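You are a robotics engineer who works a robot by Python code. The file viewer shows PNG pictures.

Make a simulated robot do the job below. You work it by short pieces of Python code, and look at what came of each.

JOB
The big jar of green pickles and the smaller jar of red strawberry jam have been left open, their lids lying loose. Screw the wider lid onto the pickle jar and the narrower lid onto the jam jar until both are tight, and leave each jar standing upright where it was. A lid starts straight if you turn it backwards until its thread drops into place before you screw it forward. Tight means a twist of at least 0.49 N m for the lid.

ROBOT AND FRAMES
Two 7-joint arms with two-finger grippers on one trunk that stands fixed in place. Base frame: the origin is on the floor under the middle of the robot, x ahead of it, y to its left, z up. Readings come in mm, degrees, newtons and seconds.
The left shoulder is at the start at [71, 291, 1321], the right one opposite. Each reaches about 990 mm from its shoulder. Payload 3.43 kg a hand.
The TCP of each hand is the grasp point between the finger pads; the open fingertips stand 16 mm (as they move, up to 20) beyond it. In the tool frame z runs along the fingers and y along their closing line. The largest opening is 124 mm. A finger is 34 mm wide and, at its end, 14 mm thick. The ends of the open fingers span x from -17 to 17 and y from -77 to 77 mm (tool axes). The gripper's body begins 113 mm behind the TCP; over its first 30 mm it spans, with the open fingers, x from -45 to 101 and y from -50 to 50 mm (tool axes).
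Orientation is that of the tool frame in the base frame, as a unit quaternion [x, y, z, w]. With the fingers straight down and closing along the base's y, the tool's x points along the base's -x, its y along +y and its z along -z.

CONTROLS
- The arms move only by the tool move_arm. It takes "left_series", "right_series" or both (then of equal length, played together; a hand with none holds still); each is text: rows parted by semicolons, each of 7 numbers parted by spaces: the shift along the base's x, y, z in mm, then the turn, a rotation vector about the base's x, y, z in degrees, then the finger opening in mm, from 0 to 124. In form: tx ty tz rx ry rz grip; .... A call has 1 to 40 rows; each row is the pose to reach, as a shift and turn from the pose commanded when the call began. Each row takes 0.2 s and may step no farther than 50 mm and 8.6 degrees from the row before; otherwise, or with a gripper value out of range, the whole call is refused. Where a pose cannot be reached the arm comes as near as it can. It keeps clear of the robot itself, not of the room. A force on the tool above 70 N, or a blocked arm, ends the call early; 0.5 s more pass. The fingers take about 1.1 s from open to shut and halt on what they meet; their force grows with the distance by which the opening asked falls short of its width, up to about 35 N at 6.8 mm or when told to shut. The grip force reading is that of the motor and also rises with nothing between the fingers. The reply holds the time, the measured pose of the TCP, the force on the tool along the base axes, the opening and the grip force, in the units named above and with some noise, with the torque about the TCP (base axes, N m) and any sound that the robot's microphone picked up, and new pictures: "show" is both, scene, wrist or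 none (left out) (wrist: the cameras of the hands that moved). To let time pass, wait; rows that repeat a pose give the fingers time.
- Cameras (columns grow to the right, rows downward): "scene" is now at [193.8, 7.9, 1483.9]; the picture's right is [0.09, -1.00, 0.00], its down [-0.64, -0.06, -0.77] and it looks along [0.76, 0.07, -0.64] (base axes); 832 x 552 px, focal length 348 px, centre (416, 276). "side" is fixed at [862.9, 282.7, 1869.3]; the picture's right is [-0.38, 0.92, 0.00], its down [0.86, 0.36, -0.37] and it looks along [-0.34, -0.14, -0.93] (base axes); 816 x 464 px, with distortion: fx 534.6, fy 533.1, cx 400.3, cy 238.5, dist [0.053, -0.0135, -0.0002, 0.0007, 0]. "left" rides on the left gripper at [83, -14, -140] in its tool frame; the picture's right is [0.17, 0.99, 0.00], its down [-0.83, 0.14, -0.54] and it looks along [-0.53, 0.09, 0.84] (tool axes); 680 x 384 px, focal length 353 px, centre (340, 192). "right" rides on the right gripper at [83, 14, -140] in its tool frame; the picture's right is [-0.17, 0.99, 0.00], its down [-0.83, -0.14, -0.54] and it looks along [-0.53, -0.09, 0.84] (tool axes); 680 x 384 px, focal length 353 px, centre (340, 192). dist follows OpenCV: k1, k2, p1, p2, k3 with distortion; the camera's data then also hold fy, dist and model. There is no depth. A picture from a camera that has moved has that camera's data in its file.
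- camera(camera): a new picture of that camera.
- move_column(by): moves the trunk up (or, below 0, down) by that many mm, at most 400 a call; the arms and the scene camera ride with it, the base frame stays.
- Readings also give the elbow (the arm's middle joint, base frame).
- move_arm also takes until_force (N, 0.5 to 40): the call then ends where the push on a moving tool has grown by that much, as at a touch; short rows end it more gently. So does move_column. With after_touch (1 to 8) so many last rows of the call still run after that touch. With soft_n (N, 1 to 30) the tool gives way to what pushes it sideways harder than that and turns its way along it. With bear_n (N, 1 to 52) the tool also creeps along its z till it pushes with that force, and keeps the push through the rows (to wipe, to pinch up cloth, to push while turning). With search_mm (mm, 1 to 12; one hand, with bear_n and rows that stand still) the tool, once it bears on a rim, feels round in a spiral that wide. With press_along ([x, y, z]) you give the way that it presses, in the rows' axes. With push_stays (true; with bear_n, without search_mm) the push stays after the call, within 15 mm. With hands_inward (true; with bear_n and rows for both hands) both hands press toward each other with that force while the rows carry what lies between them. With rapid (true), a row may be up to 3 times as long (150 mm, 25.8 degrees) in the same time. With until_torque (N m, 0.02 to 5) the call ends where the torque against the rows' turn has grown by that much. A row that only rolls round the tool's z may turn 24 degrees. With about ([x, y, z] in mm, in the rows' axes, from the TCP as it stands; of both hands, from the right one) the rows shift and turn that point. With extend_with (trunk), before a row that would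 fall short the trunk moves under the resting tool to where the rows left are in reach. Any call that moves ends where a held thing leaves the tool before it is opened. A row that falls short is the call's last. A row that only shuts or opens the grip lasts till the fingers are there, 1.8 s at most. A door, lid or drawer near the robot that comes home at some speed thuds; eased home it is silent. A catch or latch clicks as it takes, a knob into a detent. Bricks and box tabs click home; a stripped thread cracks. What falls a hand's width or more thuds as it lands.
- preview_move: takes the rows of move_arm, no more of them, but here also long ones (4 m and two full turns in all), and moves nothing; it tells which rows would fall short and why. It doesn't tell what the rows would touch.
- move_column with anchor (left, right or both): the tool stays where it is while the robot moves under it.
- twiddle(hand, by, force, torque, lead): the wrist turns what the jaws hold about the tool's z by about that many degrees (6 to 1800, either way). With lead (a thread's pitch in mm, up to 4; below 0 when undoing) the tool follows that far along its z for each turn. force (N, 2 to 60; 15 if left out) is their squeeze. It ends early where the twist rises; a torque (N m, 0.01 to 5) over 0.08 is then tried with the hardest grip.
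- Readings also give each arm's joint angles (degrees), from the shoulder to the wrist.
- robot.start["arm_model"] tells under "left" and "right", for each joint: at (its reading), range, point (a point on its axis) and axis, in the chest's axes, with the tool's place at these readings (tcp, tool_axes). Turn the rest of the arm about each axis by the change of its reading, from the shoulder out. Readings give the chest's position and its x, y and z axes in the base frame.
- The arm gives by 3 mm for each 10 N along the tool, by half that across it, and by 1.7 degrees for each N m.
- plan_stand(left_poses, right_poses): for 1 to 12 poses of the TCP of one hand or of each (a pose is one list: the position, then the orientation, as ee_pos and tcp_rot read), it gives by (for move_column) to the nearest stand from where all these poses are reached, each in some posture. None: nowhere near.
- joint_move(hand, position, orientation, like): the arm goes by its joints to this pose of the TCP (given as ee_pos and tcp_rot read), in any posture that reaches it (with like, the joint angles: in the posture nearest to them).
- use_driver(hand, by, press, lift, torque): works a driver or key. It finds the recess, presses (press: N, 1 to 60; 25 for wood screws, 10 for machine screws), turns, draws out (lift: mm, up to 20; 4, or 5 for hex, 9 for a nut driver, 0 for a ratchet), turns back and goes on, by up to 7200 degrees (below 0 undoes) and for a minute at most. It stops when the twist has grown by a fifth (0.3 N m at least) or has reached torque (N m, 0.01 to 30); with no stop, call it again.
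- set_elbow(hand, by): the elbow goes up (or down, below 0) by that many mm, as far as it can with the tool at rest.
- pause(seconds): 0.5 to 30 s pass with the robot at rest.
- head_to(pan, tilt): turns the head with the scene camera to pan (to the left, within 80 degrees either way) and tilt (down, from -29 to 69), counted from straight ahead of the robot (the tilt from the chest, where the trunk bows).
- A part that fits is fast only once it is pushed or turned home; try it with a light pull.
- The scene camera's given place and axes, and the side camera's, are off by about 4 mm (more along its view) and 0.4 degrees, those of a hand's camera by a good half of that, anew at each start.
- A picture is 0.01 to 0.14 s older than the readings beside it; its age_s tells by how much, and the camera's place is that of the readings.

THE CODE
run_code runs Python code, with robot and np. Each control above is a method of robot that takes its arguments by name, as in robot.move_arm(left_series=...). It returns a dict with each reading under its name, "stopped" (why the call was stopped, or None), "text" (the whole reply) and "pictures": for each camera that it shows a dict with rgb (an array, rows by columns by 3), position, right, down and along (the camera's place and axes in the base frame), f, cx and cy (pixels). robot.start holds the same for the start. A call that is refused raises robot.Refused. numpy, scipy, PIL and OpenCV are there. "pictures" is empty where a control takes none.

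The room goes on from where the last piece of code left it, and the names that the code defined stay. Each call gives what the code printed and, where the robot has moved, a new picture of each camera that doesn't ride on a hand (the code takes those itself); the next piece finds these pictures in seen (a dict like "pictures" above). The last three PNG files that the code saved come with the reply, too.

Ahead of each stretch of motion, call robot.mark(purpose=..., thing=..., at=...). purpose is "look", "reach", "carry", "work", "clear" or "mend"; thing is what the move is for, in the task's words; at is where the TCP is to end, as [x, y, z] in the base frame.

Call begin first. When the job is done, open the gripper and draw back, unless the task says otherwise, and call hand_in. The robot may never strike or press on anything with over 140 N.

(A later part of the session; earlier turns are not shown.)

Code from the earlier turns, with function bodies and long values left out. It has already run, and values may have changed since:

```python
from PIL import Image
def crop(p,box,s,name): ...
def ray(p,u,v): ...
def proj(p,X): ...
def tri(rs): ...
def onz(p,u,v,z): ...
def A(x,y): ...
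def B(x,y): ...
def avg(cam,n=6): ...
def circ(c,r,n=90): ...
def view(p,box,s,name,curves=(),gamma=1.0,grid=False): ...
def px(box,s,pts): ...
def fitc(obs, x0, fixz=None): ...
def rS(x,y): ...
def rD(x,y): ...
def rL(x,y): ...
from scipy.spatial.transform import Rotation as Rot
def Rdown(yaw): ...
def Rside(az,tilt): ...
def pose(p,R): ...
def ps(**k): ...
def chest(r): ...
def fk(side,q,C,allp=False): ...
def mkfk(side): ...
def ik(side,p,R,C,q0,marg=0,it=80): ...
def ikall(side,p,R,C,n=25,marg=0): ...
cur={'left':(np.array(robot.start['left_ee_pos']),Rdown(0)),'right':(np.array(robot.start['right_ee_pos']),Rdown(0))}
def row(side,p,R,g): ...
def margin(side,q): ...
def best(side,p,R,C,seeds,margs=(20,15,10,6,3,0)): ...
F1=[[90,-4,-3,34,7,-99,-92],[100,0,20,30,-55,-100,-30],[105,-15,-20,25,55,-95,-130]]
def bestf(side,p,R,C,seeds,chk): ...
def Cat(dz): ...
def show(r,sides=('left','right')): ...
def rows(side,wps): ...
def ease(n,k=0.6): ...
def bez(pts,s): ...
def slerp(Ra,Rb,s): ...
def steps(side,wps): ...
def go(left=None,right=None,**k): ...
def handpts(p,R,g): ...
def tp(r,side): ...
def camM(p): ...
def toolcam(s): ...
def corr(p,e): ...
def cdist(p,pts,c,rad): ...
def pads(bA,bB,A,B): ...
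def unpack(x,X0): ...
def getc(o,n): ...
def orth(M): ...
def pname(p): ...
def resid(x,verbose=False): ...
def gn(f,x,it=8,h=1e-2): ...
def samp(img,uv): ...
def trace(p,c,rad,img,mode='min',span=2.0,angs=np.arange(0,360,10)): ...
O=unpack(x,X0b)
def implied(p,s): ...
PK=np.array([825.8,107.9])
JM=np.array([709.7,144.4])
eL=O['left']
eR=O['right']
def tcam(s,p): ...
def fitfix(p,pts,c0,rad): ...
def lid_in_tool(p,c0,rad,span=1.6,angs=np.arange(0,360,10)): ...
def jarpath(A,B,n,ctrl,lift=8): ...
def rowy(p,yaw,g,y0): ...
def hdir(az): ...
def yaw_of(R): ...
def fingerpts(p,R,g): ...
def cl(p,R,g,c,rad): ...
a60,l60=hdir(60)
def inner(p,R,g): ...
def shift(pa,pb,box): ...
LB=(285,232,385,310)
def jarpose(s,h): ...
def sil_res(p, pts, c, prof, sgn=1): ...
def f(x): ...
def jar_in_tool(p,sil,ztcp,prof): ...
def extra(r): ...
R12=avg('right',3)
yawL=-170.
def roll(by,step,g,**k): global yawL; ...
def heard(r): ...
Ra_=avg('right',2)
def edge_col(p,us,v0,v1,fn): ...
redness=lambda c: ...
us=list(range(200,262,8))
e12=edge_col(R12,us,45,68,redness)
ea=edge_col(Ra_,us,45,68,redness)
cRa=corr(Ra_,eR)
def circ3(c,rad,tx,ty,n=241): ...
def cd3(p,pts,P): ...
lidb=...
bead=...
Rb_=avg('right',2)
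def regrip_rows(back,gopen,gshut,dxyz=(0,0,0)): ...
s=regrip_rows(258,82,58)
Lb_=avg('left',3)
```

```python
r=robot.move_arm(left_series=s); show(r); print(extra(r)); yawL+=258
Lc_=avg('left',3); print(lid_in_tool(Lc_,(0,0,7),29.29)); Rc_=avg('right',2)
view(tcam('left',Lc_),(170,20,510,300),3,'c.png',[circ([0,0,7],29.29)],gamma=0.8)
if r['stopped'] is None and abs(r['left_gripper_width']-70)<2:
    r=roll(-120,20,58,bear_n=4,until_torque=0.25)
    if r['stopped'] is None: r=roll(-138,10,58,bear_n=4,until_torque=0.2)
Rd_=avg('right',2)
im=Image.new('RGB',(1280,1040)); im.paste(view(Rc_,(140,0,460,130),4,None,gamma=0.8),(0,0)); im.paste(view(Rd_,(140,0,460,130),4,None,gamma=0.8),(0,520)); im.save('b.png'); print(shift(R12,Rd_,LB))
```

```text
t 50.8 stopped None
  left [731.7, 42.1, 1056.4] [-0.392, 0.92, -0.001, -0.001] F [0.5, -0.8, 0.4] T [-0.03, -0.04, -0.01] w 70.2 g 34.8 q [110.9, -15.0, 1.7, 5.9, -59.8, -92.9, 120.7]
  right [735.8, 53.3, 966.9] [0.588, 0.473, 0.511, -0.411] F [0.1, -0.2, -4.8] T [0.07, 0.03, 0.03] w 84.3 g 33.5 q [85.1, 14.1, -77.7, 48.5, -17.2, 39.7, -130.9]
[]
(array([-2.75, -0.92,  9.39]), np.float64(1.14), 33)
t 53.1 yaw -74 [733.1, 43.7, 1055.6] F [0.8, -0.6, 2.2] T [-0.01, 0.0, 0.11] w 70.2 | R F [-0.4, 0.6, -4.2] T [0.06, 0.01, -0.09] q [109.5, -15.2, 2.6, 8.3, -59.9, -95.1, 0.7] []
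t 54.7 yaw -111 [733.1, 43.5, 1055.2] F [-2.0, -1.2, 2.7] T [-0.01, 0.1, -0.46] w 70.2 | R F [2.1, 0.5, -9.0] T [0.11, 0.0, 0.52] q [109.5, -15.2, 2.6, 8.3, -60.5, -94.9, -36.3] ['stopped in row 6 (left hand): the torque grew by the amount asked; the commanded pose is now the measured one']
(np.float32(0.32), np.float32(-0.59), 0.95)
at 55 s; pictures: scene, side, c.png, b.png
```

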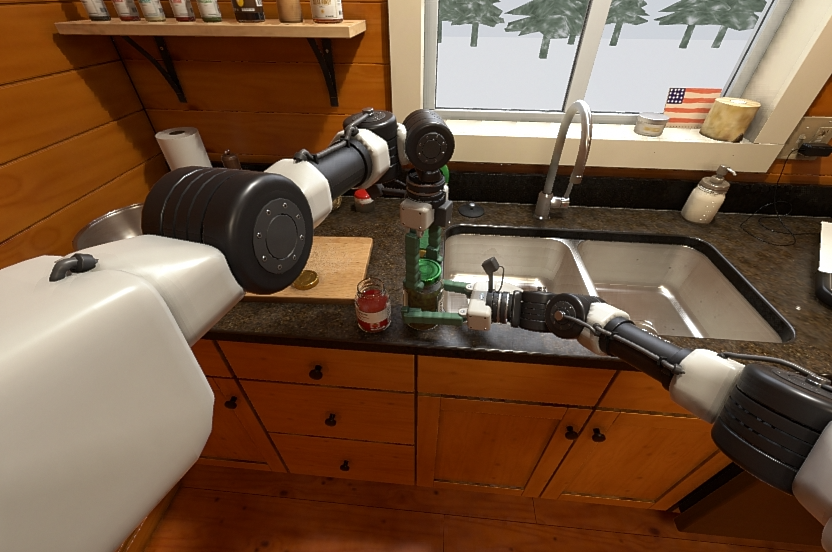

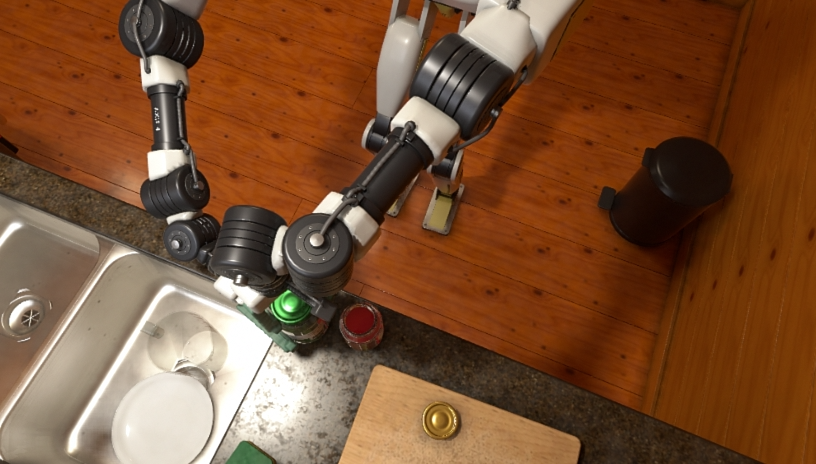

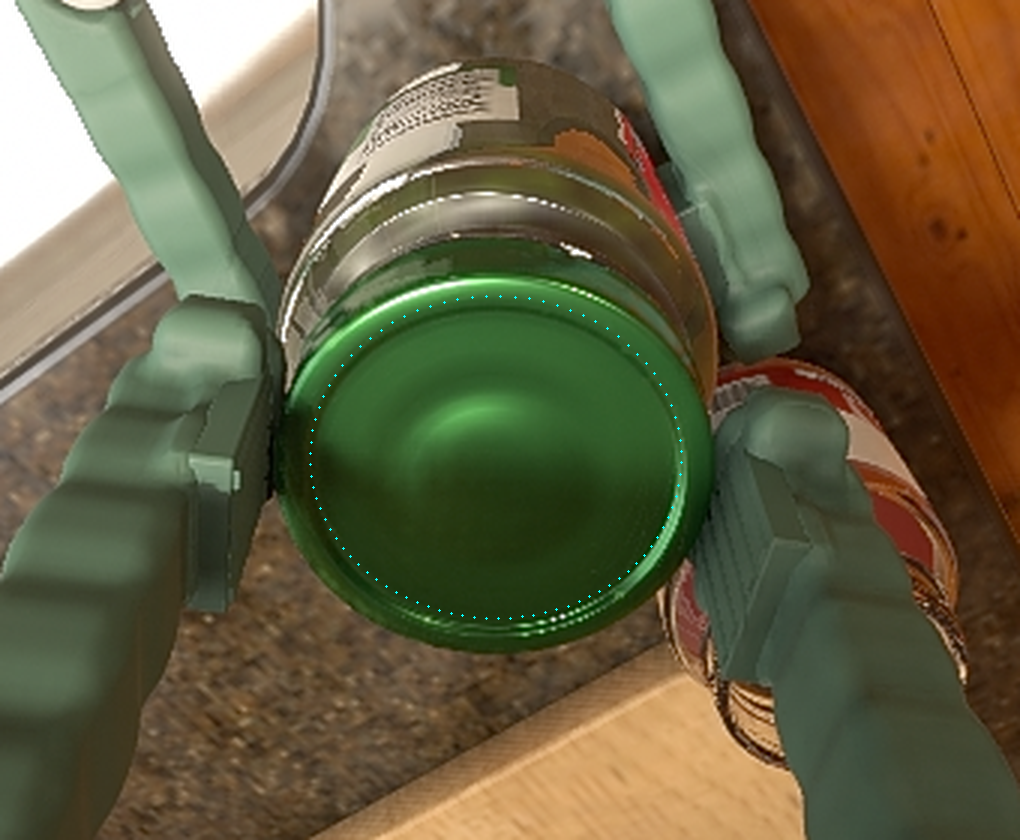

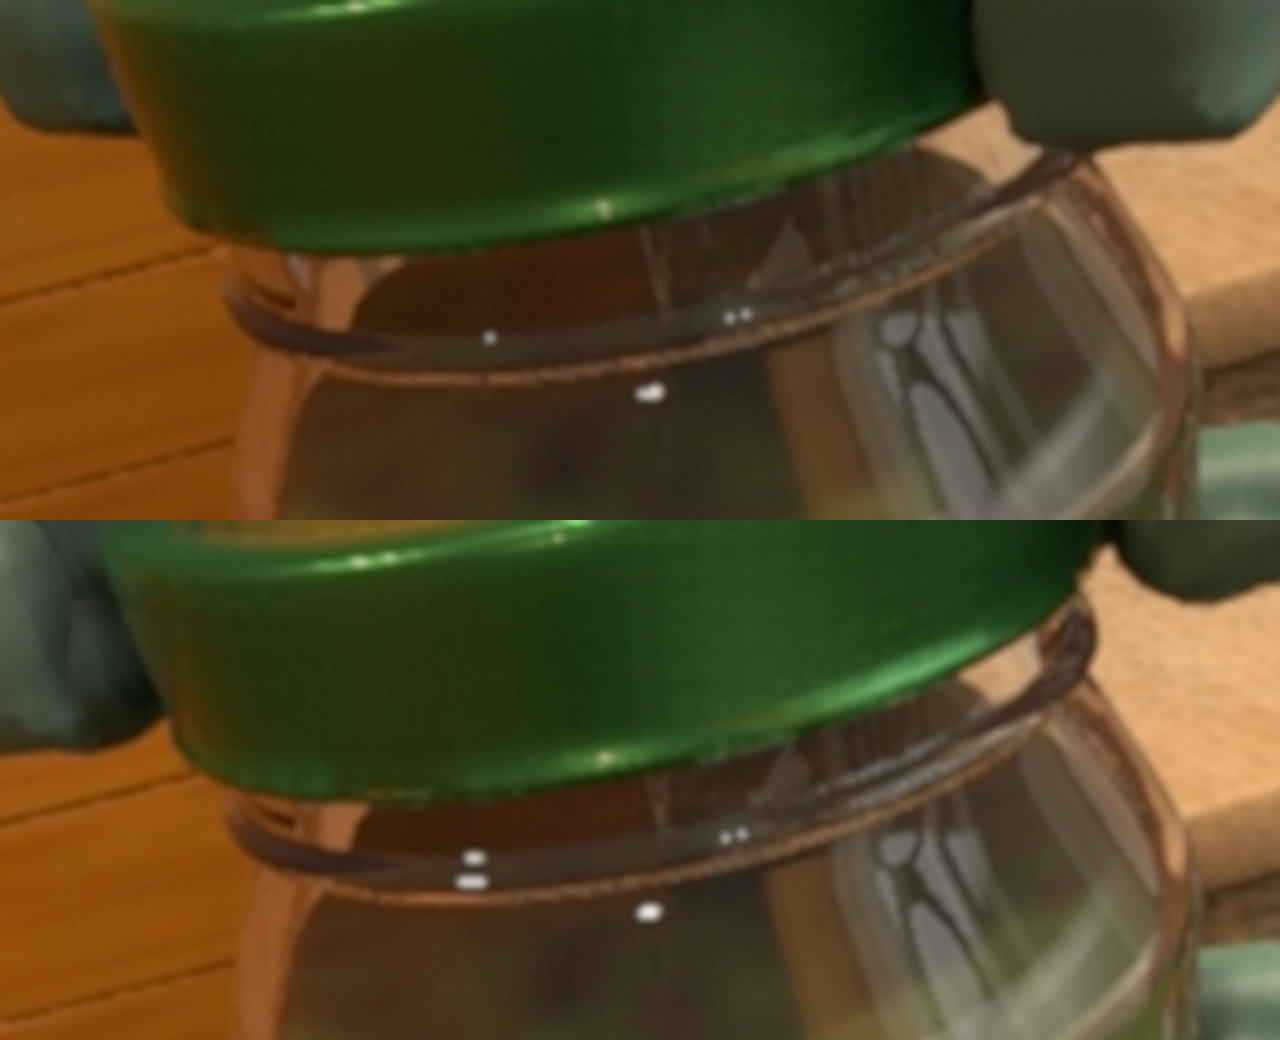

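```python
robot.mark(purpose="work",thing="wider green lid, tightened",at=[733,43,1055])
def tighten(g,first,target=0.72,maxn=8):
    by=first
    for i in range(maxn):
        r=roll(-by,2.0,g)
        tq=0.5*(r['left_ft_torque'][2]-r['right_ft_torque'][2]); print('   twist',round(tq,2))
        if tq>=target or r['stopped'] or extra(r): break
        by=float(np.clip((target+0.08-tq)*6,1.0,4))
    return r
r=tighten(58,4.0)
Re_=avg('right',2); print(shift(Rd_,Re_,LB))
im=Image.new('RGB',(1280,1040)); im.paste(view(Rd_,(140,0,460,130),4,None,gamma=0.8),(0,0)); im.paste(view(Re_,(140,0,460,130),4,None,gamma=0.8),(0,520)); im.save('b.png')
```

```text
t 55.5 yaw -114 [734.0, 42.9, 1054.4] F [2.2, -1.1, 1.2] T [-0.01, -0.08, 0.49] w 70.2 | R F [-0.9, -1.0, -6.9] T [0.12, -0.09, -0.51] q [107.4, -15.5, 4.6, 11.9, -59.8, -97.8, -39.5] []
   twist 0.5
t 55.9 yaw -115 [734.0, 42.9, 1054.4] F [1.0, -0.1, 1.9] T [0.07, 0.01, 0.55] w 70.2 | R F [-0.2, -0.3, -7.5] T [-0.01, -0.04, -0.53] q [107.5, -15.5, 4.6, 11.8, -59.8, -97.7, -41.0] []
   twist 0.54
t 56.4 yaw -117 [734.0, 42.8, 1054.4] F [0.8, -0.1, 1.9] T [-0.05, 0.05, 0.57] w 70.2 | R F [0.5, -0.3, -7.6] T [0.2, -0.05, -0.62] q [107.6, -15.5, 4.5, 11.7, -59.8, -97.6, -42.6] []
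   twist 0.59
t 56.9 yaw -118 [734.0, 42.8, 1054.4] F [1.2, -0.4, 0.6] T [-0.02, -0.15, 0.64] w 70.2 | R F [-1.0, 0.1, -7.1] T [0.1, 0.08, -0.65] q [107.6, -15.5, 4.4, 11.6, -59.6, -97.6, -43.9] []
   twist 0.65
t 57.4 yaw -119 [734.0, 42.7, 1054.4] F [0.0, -0.5, 1.7] T [0.06, 0.01, 0.65] w 70.2 | R F [0.6, -0.9, -8.3] T [0.0, 0.02, -0.64] q [107.6, -15.5, 4.4, 11.5, -59.5, -97.5, -44.9] []
   twist 0.65
t 57.8 yaw -120 [734.0, 42.7, 1054.4] F [-0.6, 0.5, 2.4] T [0.05, -0.07, 0.58] w 70.0 | R F [1.6, 0.8, -8.9] T [0.07, 0.07, -0.64] q [107.7, -15.5, 4.4, 11.4, -59.5, -97.5, -45.8] []
   twist 0.61
t 58.3 yaw -121 [734.0, 42.6, 1054.3] F [1.1, 0.3, 2.0] T [-0.04, 0.03, 0.75] w 70.0 | R F [-0.1, -0.4, -8.3] T [0.22, -0.06, -0.72] q [107.7, -15.5, 4.3, 11.4, -59.5, -97.4, -47.0] []
   twist 0.73
(np.float32(-0.14), np.float32(-0.04), 0.99)
at 58 s; pictures: scene, side, b.png
```

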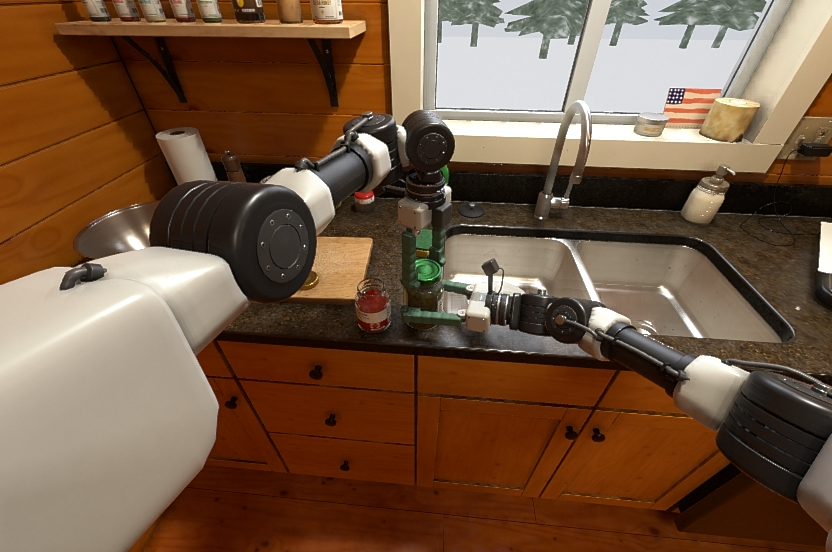

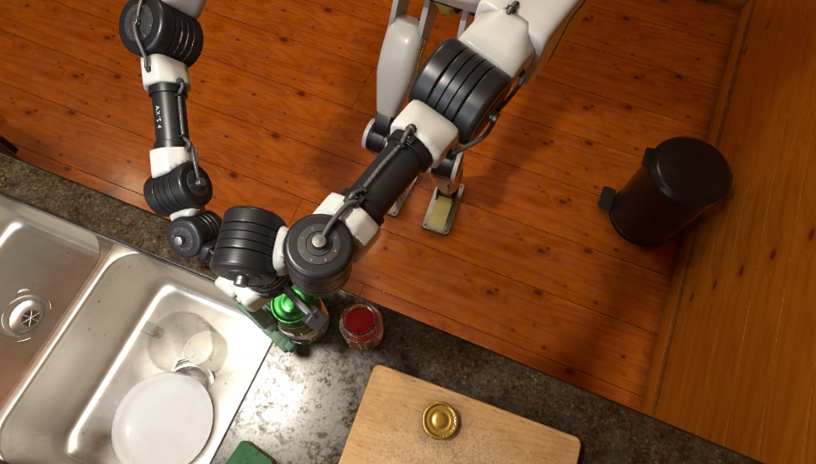

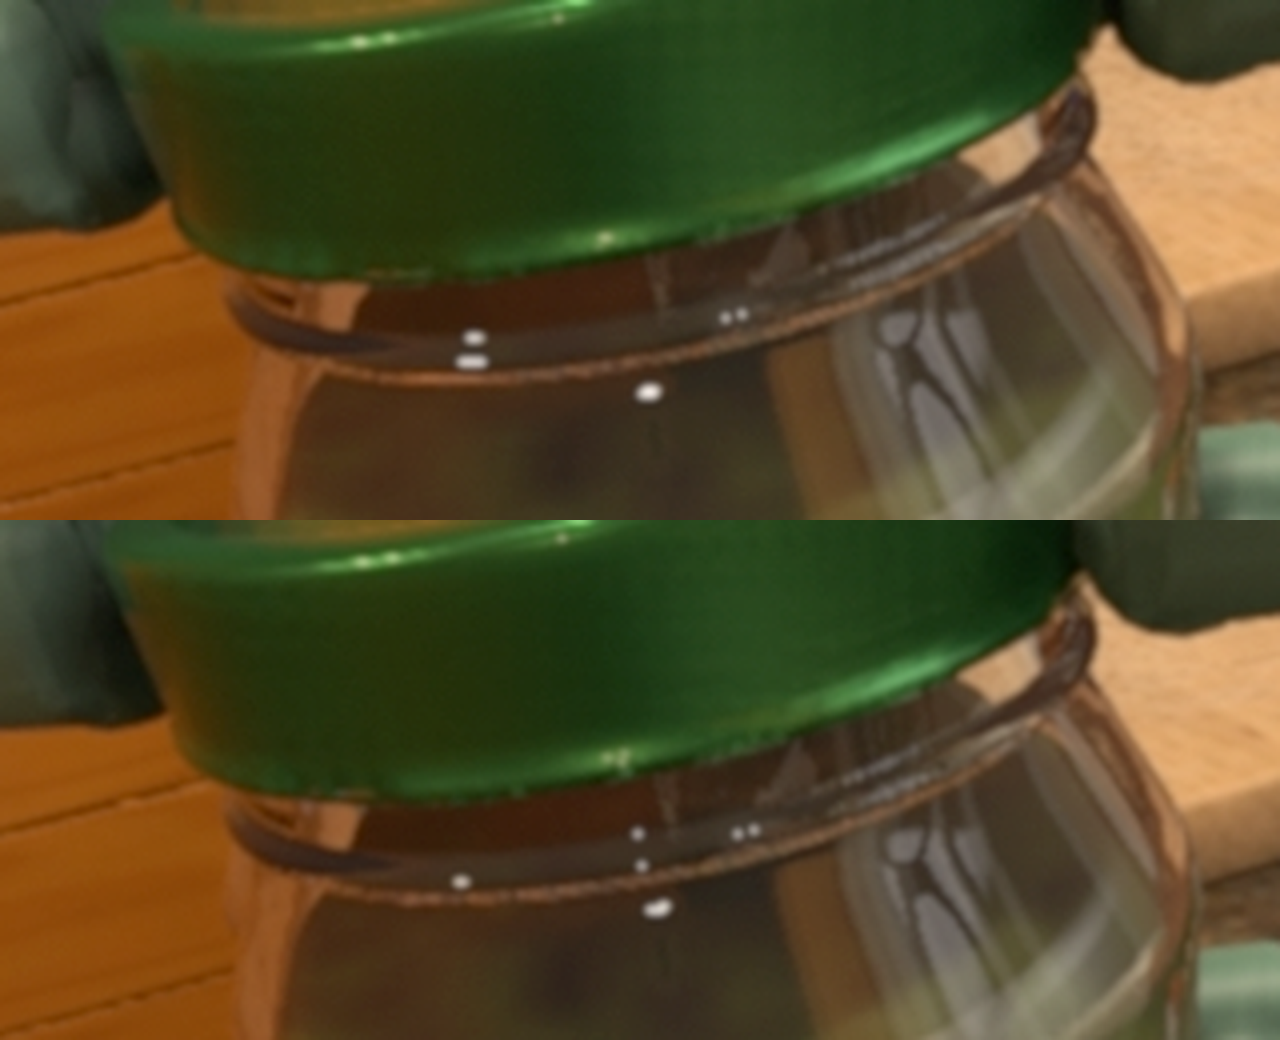

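```python
cur['left']=(np.array([733.1,43.3,1054.2]),Rdown(-122.2))
GD=np.array([799.0,324.0]); YG=-25.
p0=cur['left'][0]; n=16; wl=[(p0,cur['left'][1],84)]
for s_ in ease(n,0.6):
    p=bez([p0,p0+[0,0,75],p0+[10,20,75],(790,230,1090),(*GD,1060),(*GD,985)],s_); u=np.clip((s_-0.08)/0.92,0,1)
    wl.append((p,Rdown(-122.2+(YG+122.2)*u),84-4*u))
for p,R,g in wl: print(p.round(),np.hypot(*(p[:2]-p0[:2])).round(),np.hypot(*(p[:2]-JM)).round())
print(steps('left',wl),robot.preview_move(left_series=rows('left',wl+[((*GD,955),Rdown(YG),80)]))['text'])
for az in (60,55,50):
    print(az,robot.preview_move(right_series=rows('right',[(np.array([*PK,970])+14*hdir(az)[0],Rside(az,8),0),(np.array([*PK,964])+14*hdir(az)[0],Rside(az,8),0)]))['text'][:120])
```

```text
[ 733.   43. 1054.] 0.0 104.0
[ 733.   44. 1065.] 0.0 104.0
[ 734.   45. 1078.] 2.0 102.0
[ 735.   49. 1090.] 6.0 99.0
[ 738.   57. 1101.] 14.0 92.0
[ 742.   71. 1107.] 30.0 80.0
[ 749.   94. 1109.] 53.0 64.0
[ 757.  124. 1107.] 84.0 52.0
[ 766.  161. 1099.] 122.0 59.0
[ 776.  199. 1088.] 162.0 86.0
[ 784.  237. 1075.] 200.0 118.0
[ 790.  269. 1059.] 233.0 148.0
[ 795.  293. 1043.] 257.0 171.0
[ 797.  310. 1026.] 274.0 187.0
[ 798.  319. 1010.] 283.0 196.0
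[799. 323. 996.] 287.0 200.0
[799. 324. 985.] 288.0 201.0
[41.4  8.8] every row is in reach
60 every row is in reach
55 every row is in reach
50 every row is in reach
at 58 s; pictures: scene, side
```

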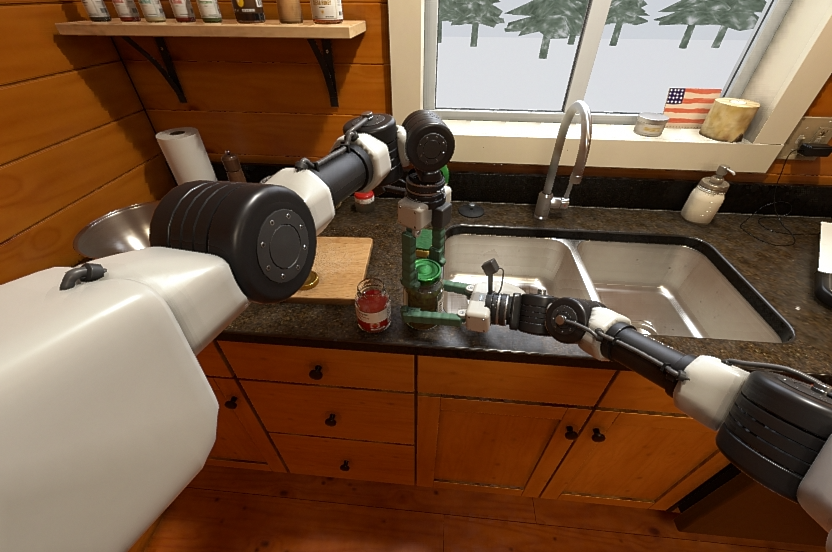

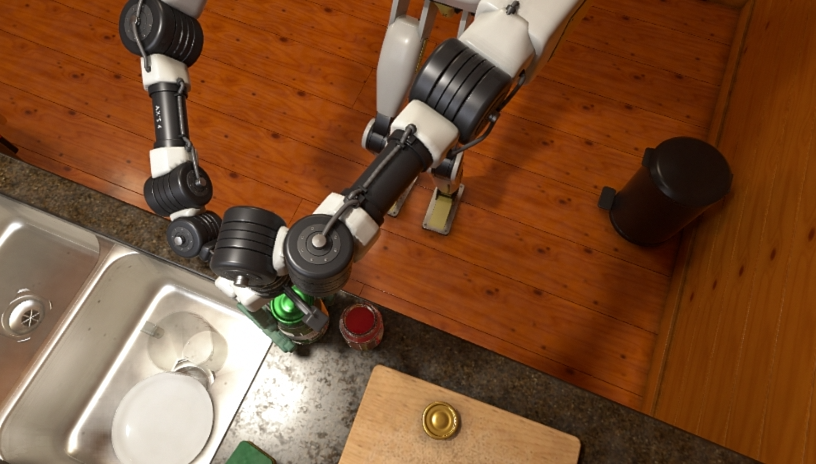

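```python
n=17; wl=[]
for s_ in ease(n,0.55):
    p=bez([p0,p0+[0,0,72],p0+[10,20,65],(790,230,1085),(*GD,1060),(*GD,985)],s_); u=np.clip((s_-0.06)/0.94,0,1)
    wl.append((p,Rdown(-122.2+(YG+122.2)*u),84-6*u))
print(steps('left',wl))
robot.mark(purpose="clear",thing="wider green lid, now tight",at=[733,43,1054])
r=go([(p0,cur['left'][1],84)]); show(r)
robot.mark(purpose="reach",thing="narrower gold lid",at=[799,324,956])
r=go(wl); show(r); print(extra(r), yaw_of(Rot.from_quat(r['left_tcp_rot'])))
L13=avg('left',4); R13=avg('right',3); print(shift(R12,R13,LB))
view(corr(L13,eL),(170,20,510,300),4,'a.png',[circ(*getc(O,'gold'))],gamma=0.8)
view(R13,(0,0,680,384),2,'b.png',gamma=0.8)
```

```text
[38.  8.]
t 58.8 stopped None
  left [733.0, 41.2, 1054.6] [0.874, 0.486, 0.001, -0.001] F [-0.4, 1.3, 0.5] T [0.02, 0.01, 0.02] w 83.5 g 0.0 q [107.7, -15.5, 4.3, 11.3, -59.7, -97.4, -47.7]
  right [736.0, 52.8, 965.9] [0.59, 0.47, 0.513, -0.41] F [-0.3, -0.2, -8.5] T [0.13, -0.02, 0.03] w 84.3 g 33.1 q [84.7, 14.3, -77.3, 48.9, -16.8, 39.2, -130.8]
t 62.8 stopped None
  left [800.2, 323.5, 984.2] [0.216, 0.976, 0.002, 0.0] F [-0.2, 0.0, 0.1] T [0.02, -0.01, 0.06] w 78.3 g 0.1 q [100.5, 5.2, 2.0, 16.4, -27.6, -91.6, -2.9]
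  right [736.6, 53.1, 966.3] [0.589, 0.469, 0.514, -0.41] F [-0.1, -0.4, -8.3] T [0.04, 0.02, -0.01] w 84.3 g 33.5 q [84.6, 14.4, -77.2, 49.2, -16.8, 38.9, -130.8]
[] -24.95804682467379
(np.float32(0.12), np.float32(-0.7), 0.96)
at 63 s; pictures: scene, side, a.png, b.png
```

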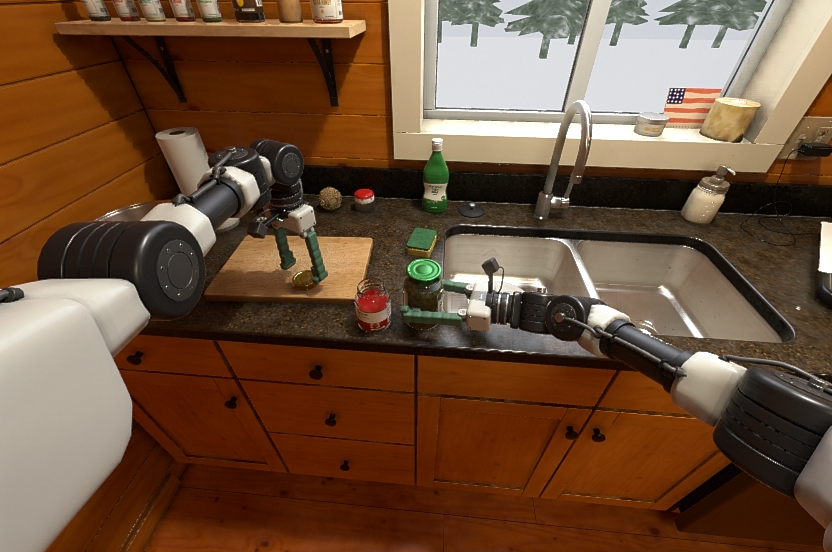

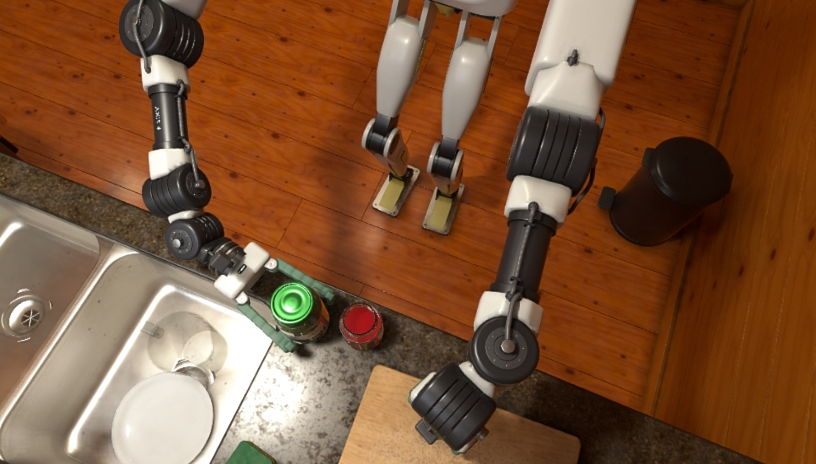

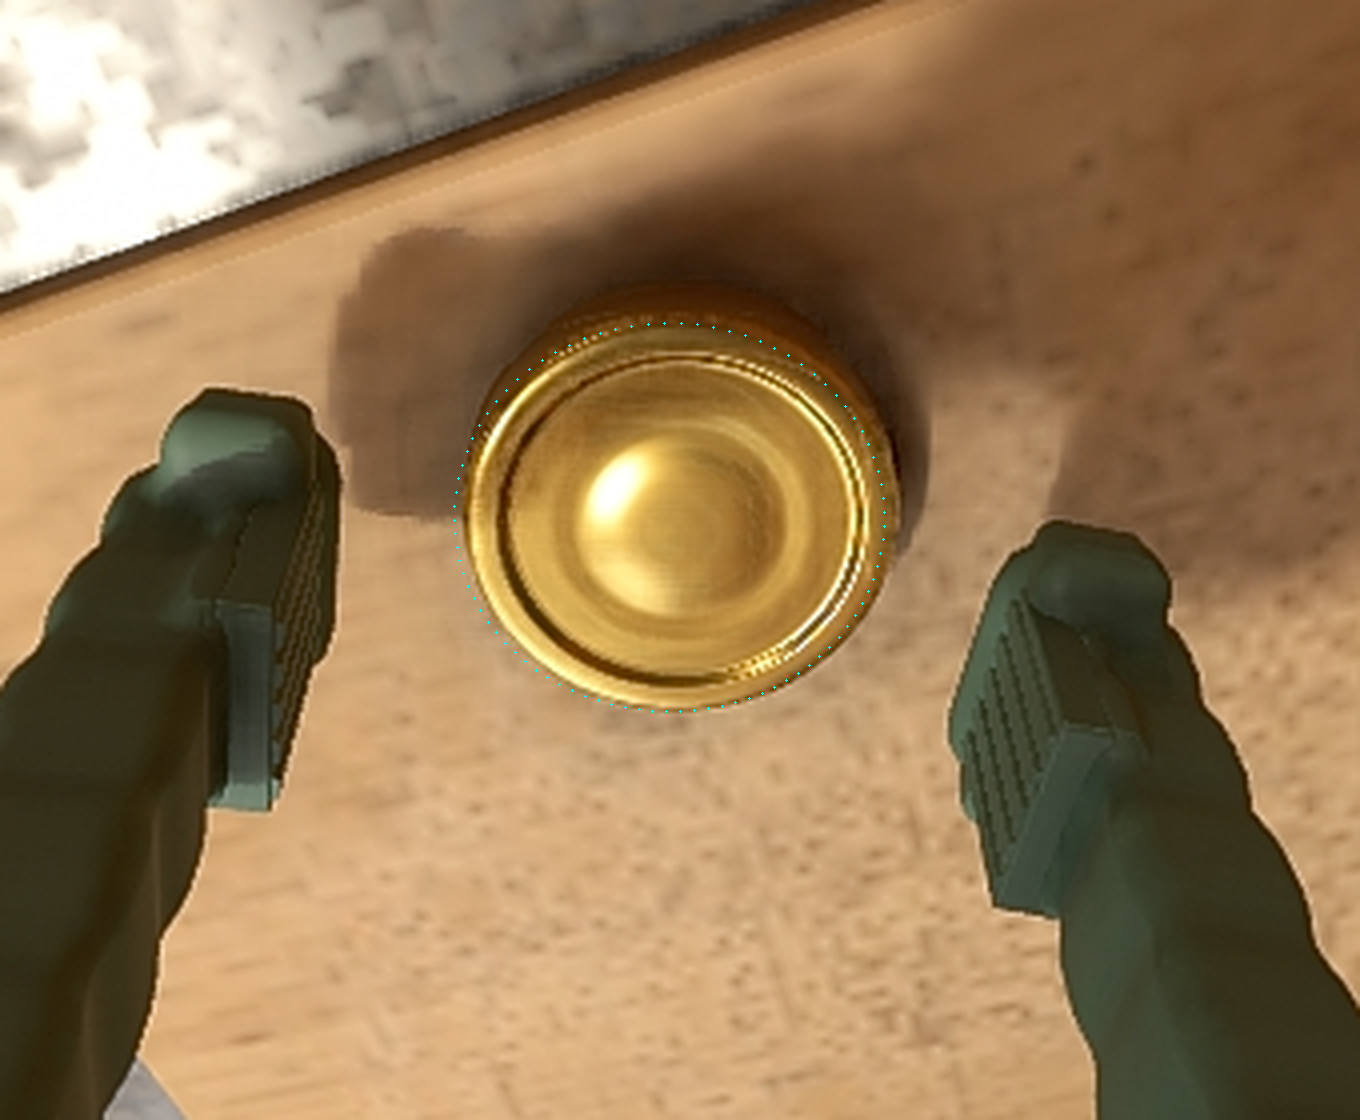

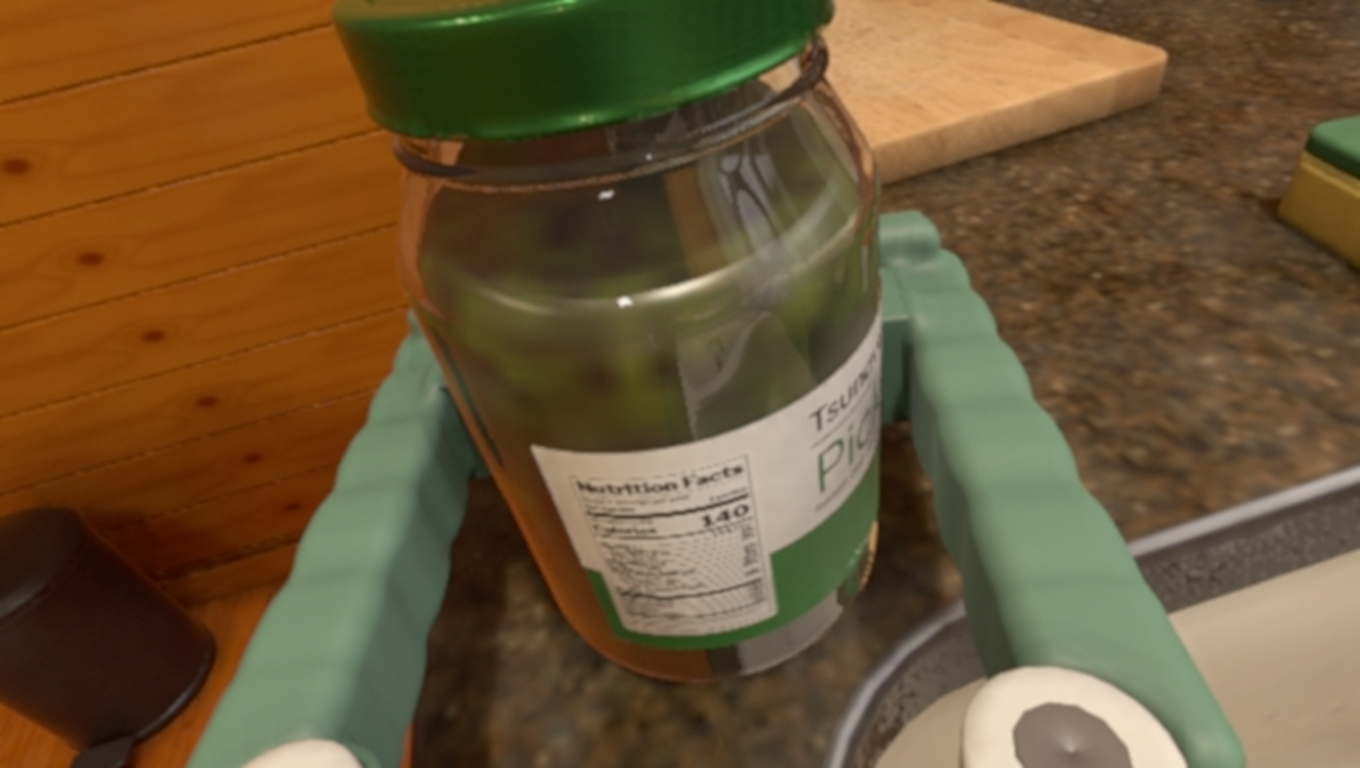

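```python
Pm,Rm=tp(r,'right'); cur['right']=(Pm,Rm); zz=Rm.apply([0,0,1]); az0=np.degrees(np.arctan2(zz[1],zz[0])); print(az0,np.degrees(np.arcsin(-zz[2])))
c0=Pm[:2]-14*hdir(az0)[0][:2]; HOME=np.array([825.8,107.8])
def backpose(s,h):
    c=bez([c0,(775,48),(800,50),HOME],s); az=az0+(58-az0)*np.clip((s-0.2)/0.8,0,1)
    return np.array([*c,966.5+h])+14*hdir(az)[0],Rside(az,8),c
n=15; wr=[(*backpose(0,4)[:2],0),(*backpose(0.005,8)[:2],0)]
for s_ in ease(n,0.8): wr.append((*backpose(s_,9-4*s_**4)[:2],0))
print([cl(p,R,85,JM,37) for p,R,g in wr],steps('right',wr))
pv=robot.preview_move(right_series=rows('right',wr))['text']; print(pv)
if 'every row' in pv and min(cl(p,R,85,JM,37) for p,R,g in wr)>8:
    robot.mark(purpose="carry",thing="pickle jar, back to where it stood",at=[833,120,966])
    r=go(right=wr); show(r,['right']); print(cur['right'][0])
    R14=avg('right',2); print(shift(R13,R14,LB))
    if r['stopped'] is None:
        p,R=cur['right']; dz=r['right_ee_pos'][2]-966.5; print('gap',dz)
        r=go(right=[(p+[0,0,-(dz+4.5)*k/4],R,0) for k in (1,2,3,4)],until_force=7); show(r,['right']); print(cur['right'][0])
        R14=avg('right',3); print(shift(R13,R14,LB))
    view(corr(R14,eR),(0,0,680,384),2,'b.png',[circ([*HOME,918.6],41.5),circ(*getc(O,'jm'))],gamma=0.8)
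```

```text
77.10722921698827 7.741083088062683
[np.float64(24.2), np.float64(24.0), np.float64(23.3), np.float64(21.1), np.float64(18.3), np.float64(15.7), np.float64(12.7), np.float64(11.1), np.float64(11.5), np.float64(13.3), np.float64(16.0), np.float64(20.1), np.float64(23.1), np.float64(24.3), np.float64(24.2), np.float64(23.6), np.float64(23.1)] [10.9  2.3]
every row is in reach
t 66.8 stopped None
  right [831.3, 120.3, 971.8] [0.661, 0.37, 0.571, -0.316] F [-0.1, -0.5, -10.4] T [0.09, -0.04, -0.06] w 84.3 g 33.6 q [86.2, -3.7, -73.5, 26.8, -7.1, 27.4, -128.0]
[833.2188697  119.67267335 971.5       ]
(np.float32(-0.02), np.float32(-0.02), 0.99)
gap 5.2999999999999545
t 68.3 stopped stopped in row 4 (right hand): the force on the tool changed by as much as was asked; the commanded pose now lies on the row's line, as far along as the tool got
  right [831.9, 120.9, 968.3] [0.66, 0.369, 0.572, -0.318] F [0.7, -0.3, -7.1] T [0.16, -0.02, 0.01] w 84.3 g 33.1 q [86.2, -5.1, -73.6, 23.6, -6.5, 29.5, -127.9]
[831.9 120.9 968.3]
(np.float32(0.09), np.float32(0.09), 0.99)
at 68 s; pictures: scene, side, b.png
```

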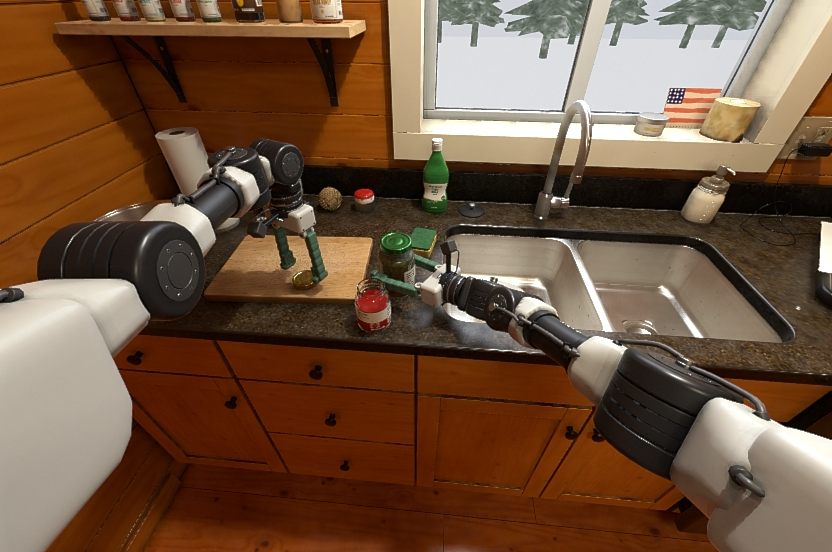

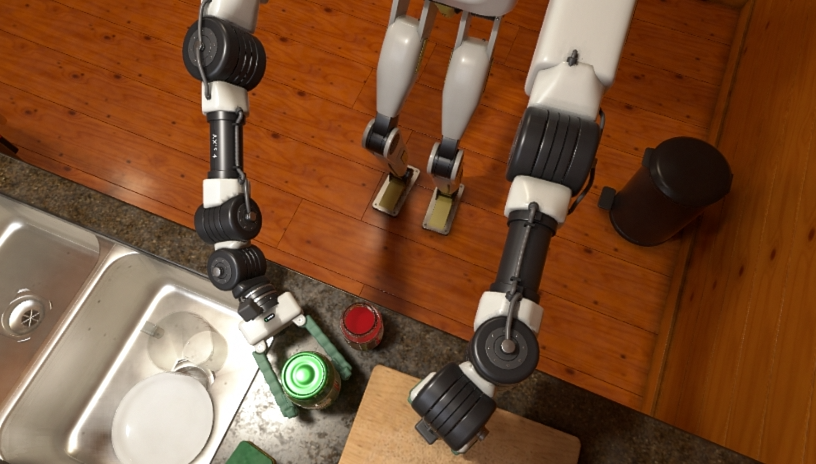

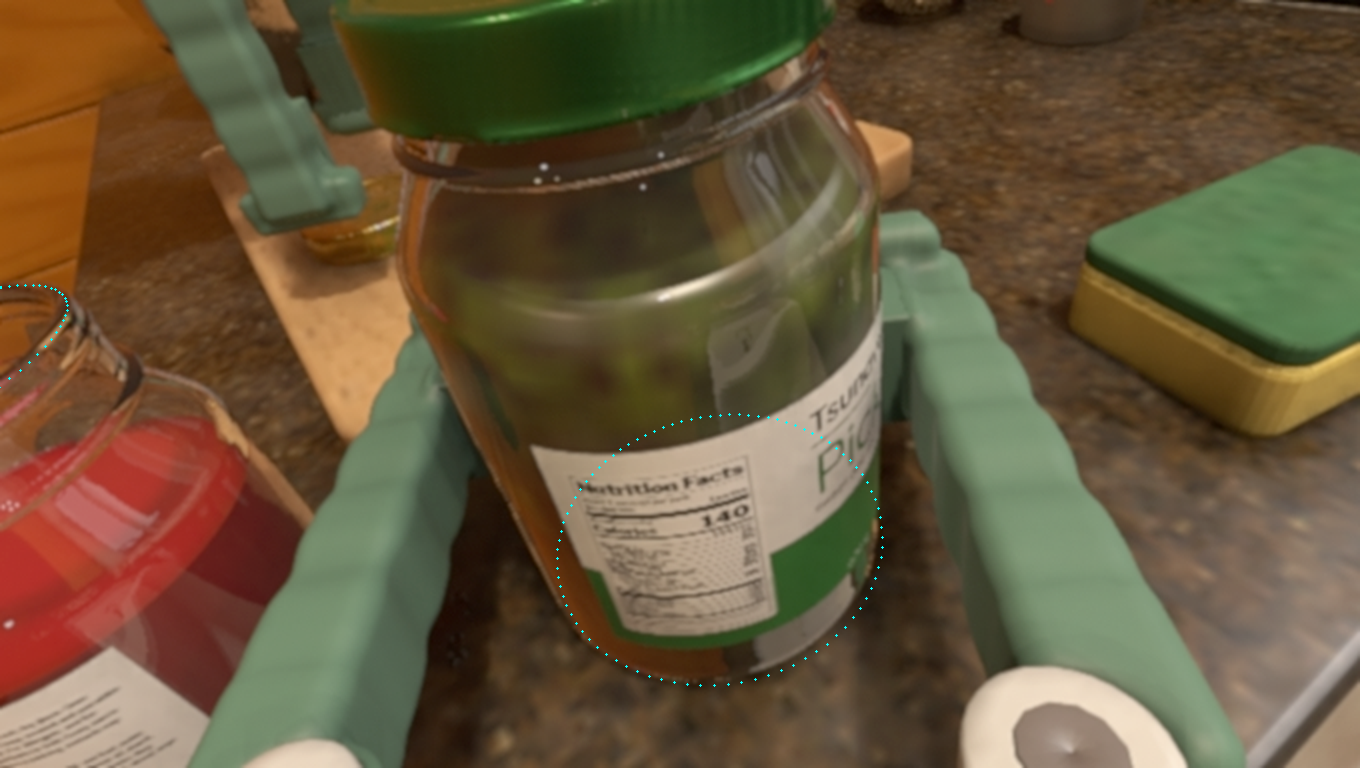

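```python
q=tcam('left',L13); img=L13['rgb'].astype(float).mean(2)
ring0=px((170,20),4,[(503,505),(560,400),(680,357),(800,400),(862,520),(800,635),(670,680),(555,630)])
f0,_=fitc([(q,ring0)],[0,0,35,24],34.9); print(f0,_)
t=trace(q,f0[:3],f0[3],img,span=1.2); f1,e=fitc([(q,t)],f0,34.9); print(f1,e)
t2=trace(q,f0[:3],29.3,L13['rgb'][:,:,2].astype(float)/(L13['rgb'][:,:,0]+1.),mode='up',span=2,angs=np.arange(110,251,10)); print(fitc([(q,t2)],f0,36.0))
RG=f1[3]; GT=f1[:3].copy()
Pl,Rl=tp(r,'left'); print(Pl,cur['left'][0],Rl.apply([*f1[:2],0]).round(2))
view(q,(270,75,410,210),7,'a.png',[circ(f1[:3],f1[3]),circ([*f1[:2],36],29.3),circ([*f1[:2],49.7],29.3)],gamma=0.9)
y0=yaw_of(cur['left'][1])
for z in (1055,1023):
    print(z,robot.preview_move(left_series='; '.join([rowy((*GD,1060),-10,50,y0),rowy((*JM,1060),70,50,y0),rowy((*JM,z),70,50,y0)]))['text'])
for dz in [60,80,100,115]:
    C=Cat(dz); print(dz,[bestf('left',(*JM,z),Rdown(-90),C,F1+[[104,-14,-1,12,-72,-92,-4]],lambda q:q[5]<-50) for z in (1022,1050,1070)], [bestf('right',np.array([*JM,958])+12*hdir(az)[0],Rside(az,8),C,[r['right_joint angles']],lambda q:True) for az in (55,65)])
```

```text
[ 0.   2.4 34.9 24.1] 0.21
[-0.2  2.4 34.9 24.2] 0.21
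(array([ 0.1,  2.9, 36. , 29.7]), np.float64(0.6))
[800.2 323.6 984.6] [799. 324. 985.] [1.19 2.09 0.01]
1055 left hand would fall short: row 2, 3 (row 2: joint 4, 5 at its end (1 is at the shoulder); short by 59.0 mm and 24.0 degrees; another posture of the arm reaches the last pose; with extend_with the robot looks for a place from which the rows are in reach)
1023 left hand would fall short: row 2, 3 (row 2: joint 4, 5 at its end (1 is at the shoulder); short by 59.0 mm and 24.0 degrees; another posture of the arm reaches the last pose; with extend_with the robot looks for a place from which the rows are in reach)
60 [(6, [90, -10, 16, 31, -75, -109, -13]), (0, [79, -9, -13, 59, 12, -114, -86]), None] [(20, [71, 3, -73, 52, 2, 11, -135]), (20, [76, 1, -76, 42, -4, 25, -133])]
80 [(12, [89, -8, 9, 31, -69, -102, -17]), (6, [91, -10, 15, 31, -73, -109, -15]), (3, [95, -10, 19, 27, -78, -112, -10])] [(20, [70, 0, -73, 45, 3, 15, -135]), (20, [76, -3, -76, 33, -4, 30, -134])]
100 [(15, [87, -8, 4, 32, -61, -98, -25]), (12, [90, -8, 9, 30, -68, -102, -18]), (9, [92, -14, -22, 29, 72, -106, -139])] [(20, [71, -3, -77, 37, 6, 20, -132]), (12, [76, -10, -77, 16, -2, 39, -134])]
115 [(15, [84, -8, 2, 36, -50, -98, -34]), (15, [89, -8, 5, 31, -62, -99, -23]), (15, [92, -8, 7, 27, -69, -100, -17])] [(15, [71, -7, -73, 28, 4, 25, -136]), None]
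at 68 s; pictures: scene, side, a.png
```

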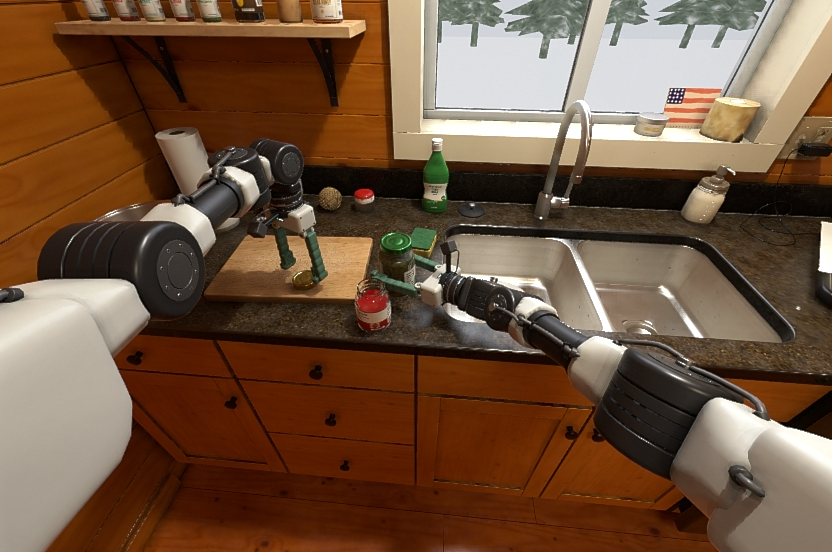

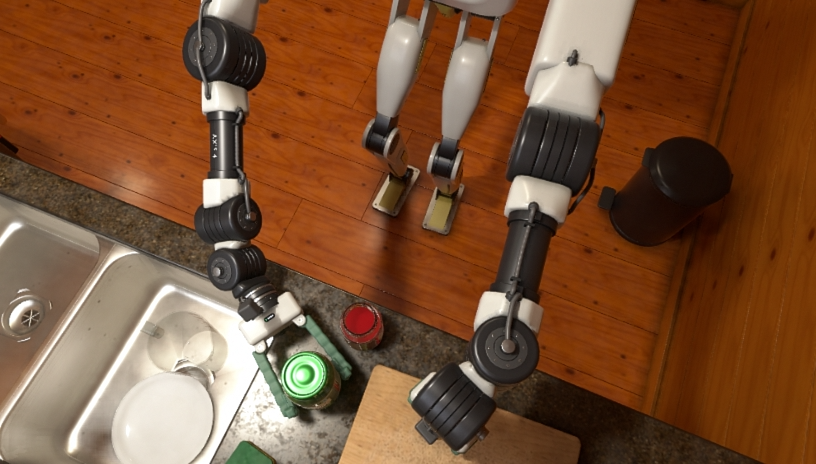

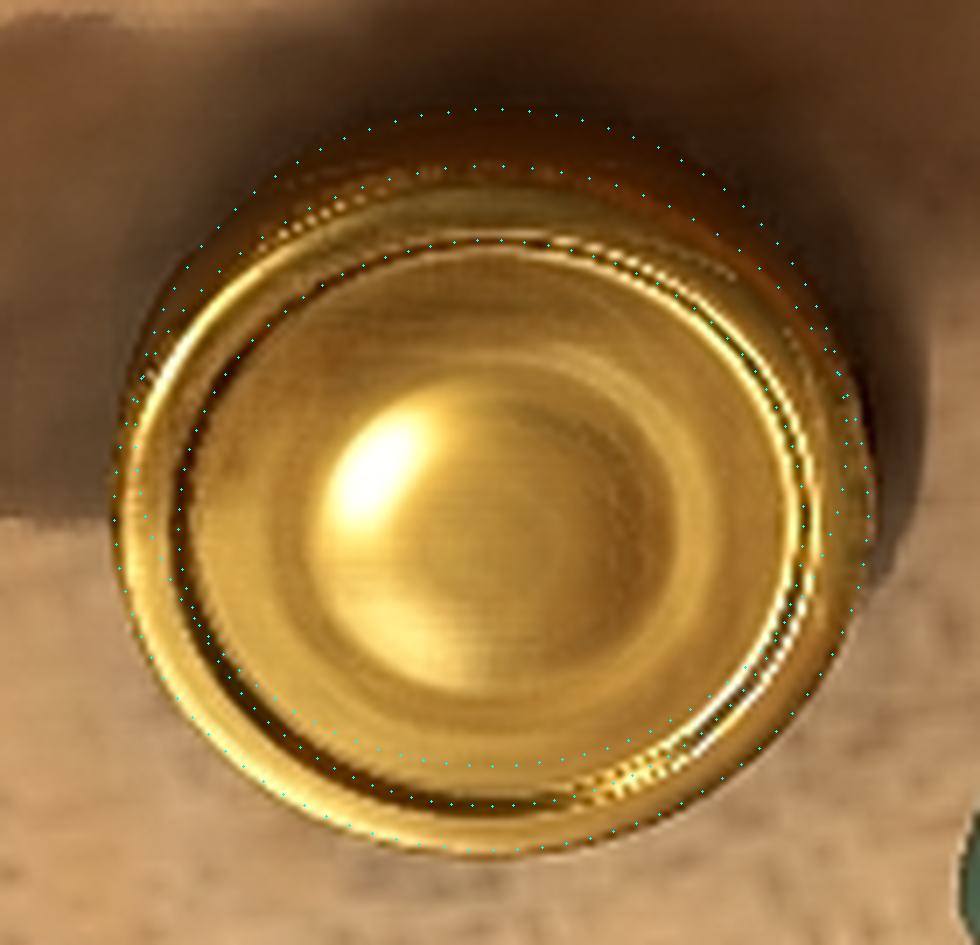

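```python
cur['right']=(np.array([832.6,120.2,967.0]),Rside(58,8))
pr0=cur['right'][0]+[0,0,-1.5]; a58=hdir(58)[0]
RJ=Rside(60,10); JG=np.array([*JM,958.])+12*a60+[0.5,0,0]; JPRE=JG-88*a60+[0,0,4]
GLd=np.array([800.2,326.2,956.6])
# part 1: right lets go, left sinks and grips
wr1=[(pr0,Rside(58,8),0),(pr0,Rside(58,8),100)]+[(pr0-a58*d,Rside(58,8),100) for d in (6,20,40,62,80)]
wl1=[(bez([cur['left'][0],GLd+[0,0,15],GLd],s_),Rdown(YG),78-6*s_) for s_ in ease(5,0.6)]+[(GLd,Rdown(YG),72),(GLd,Rdown(YG),72)]
pA=wr1[-1][0]; n=12
wr2=[(bez([pA,pA-55*a58,(725,5,964),(680,45,963),JPRE],s_),slerp(Rside(58,8),RJ,s_),100-6*s_) for s_ in ease(n,0.5)]
for p,R,g in wr1[1:]+wr2: print(p.round(),cl(p,R,g,JM,37),cl(p,R,g,HOME,41.5),round(np.hypot(*(inner(p,R,g)[:,:2]-JM).T).min()-37,1),round(np.hypot(*(inner(p,R,g)[:,:2]-HOME).T).min()-41.5,1))
print('at grasp',cl(JG,RJ,94,HOME,41.5))
LW=np.array([762,275,975.])
wl2=[(bez([GLd,GLd+[0,0,22],GLd+[-10,-10,22],LW],s_),Rdown(YG+70*np.clip((s_-0.1)/0.9,0,1)),48) for s_ in ease(n,0.5)]
print(steps('right',wr1),steps('left',wl1))
print(robot.preview_move(left_series=rows('left',wl1+wl2),right_series=rows('right',wr1+wr2))['text'])
```

```text
[833. 120. 966.] 17.4 17.1 37.1 3.9
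[829. 115. 966.] 16.8 14.1 35.7 4.9
[822. 103. 966.] 15.3 9.1 33.1 7.6
[811.  86. 966.] 13.1 7.9 29.4 11.3
[800.  68. 966.] 11.4 14.1 26.3 17.5
[790.  52. 966.] 14.8 24.5 27.7 27.3
[784.  44. 965.] 19.2 31.4 30.4 33.9
[776.  34. 965.] 24.8 39.6 34.3 41.7
[765.  26. 965.] 30.1 47.8 38.2 49.5
[753.  21. 965.] 34.6 54.6 41.2 55.8
[739.  19. 965.] 37.5 59.3 42.2 60.1
[724.  23. 964.] 38.9 62.1 41.4 62.3
[709.  30. 964.] 39.5 62.8 39.6 63.2
[696.  41. 963.] 37.5 61.3 37.9 63.6
[686.  52. 963.] 35.9 59.9 36.9 64.0
[679.  63. 962.] 35.1 58.6 36.6 64.2
[674.  72. 962.] 34.5 57.4 36.3 64.0
[672.  79. 962.] 33.9 56.2 36.0 63.6
at grasp 11.7
[22.  0.] [7.6 0. ]
every row is in reach
at 68 s; pictures: scene, side
```

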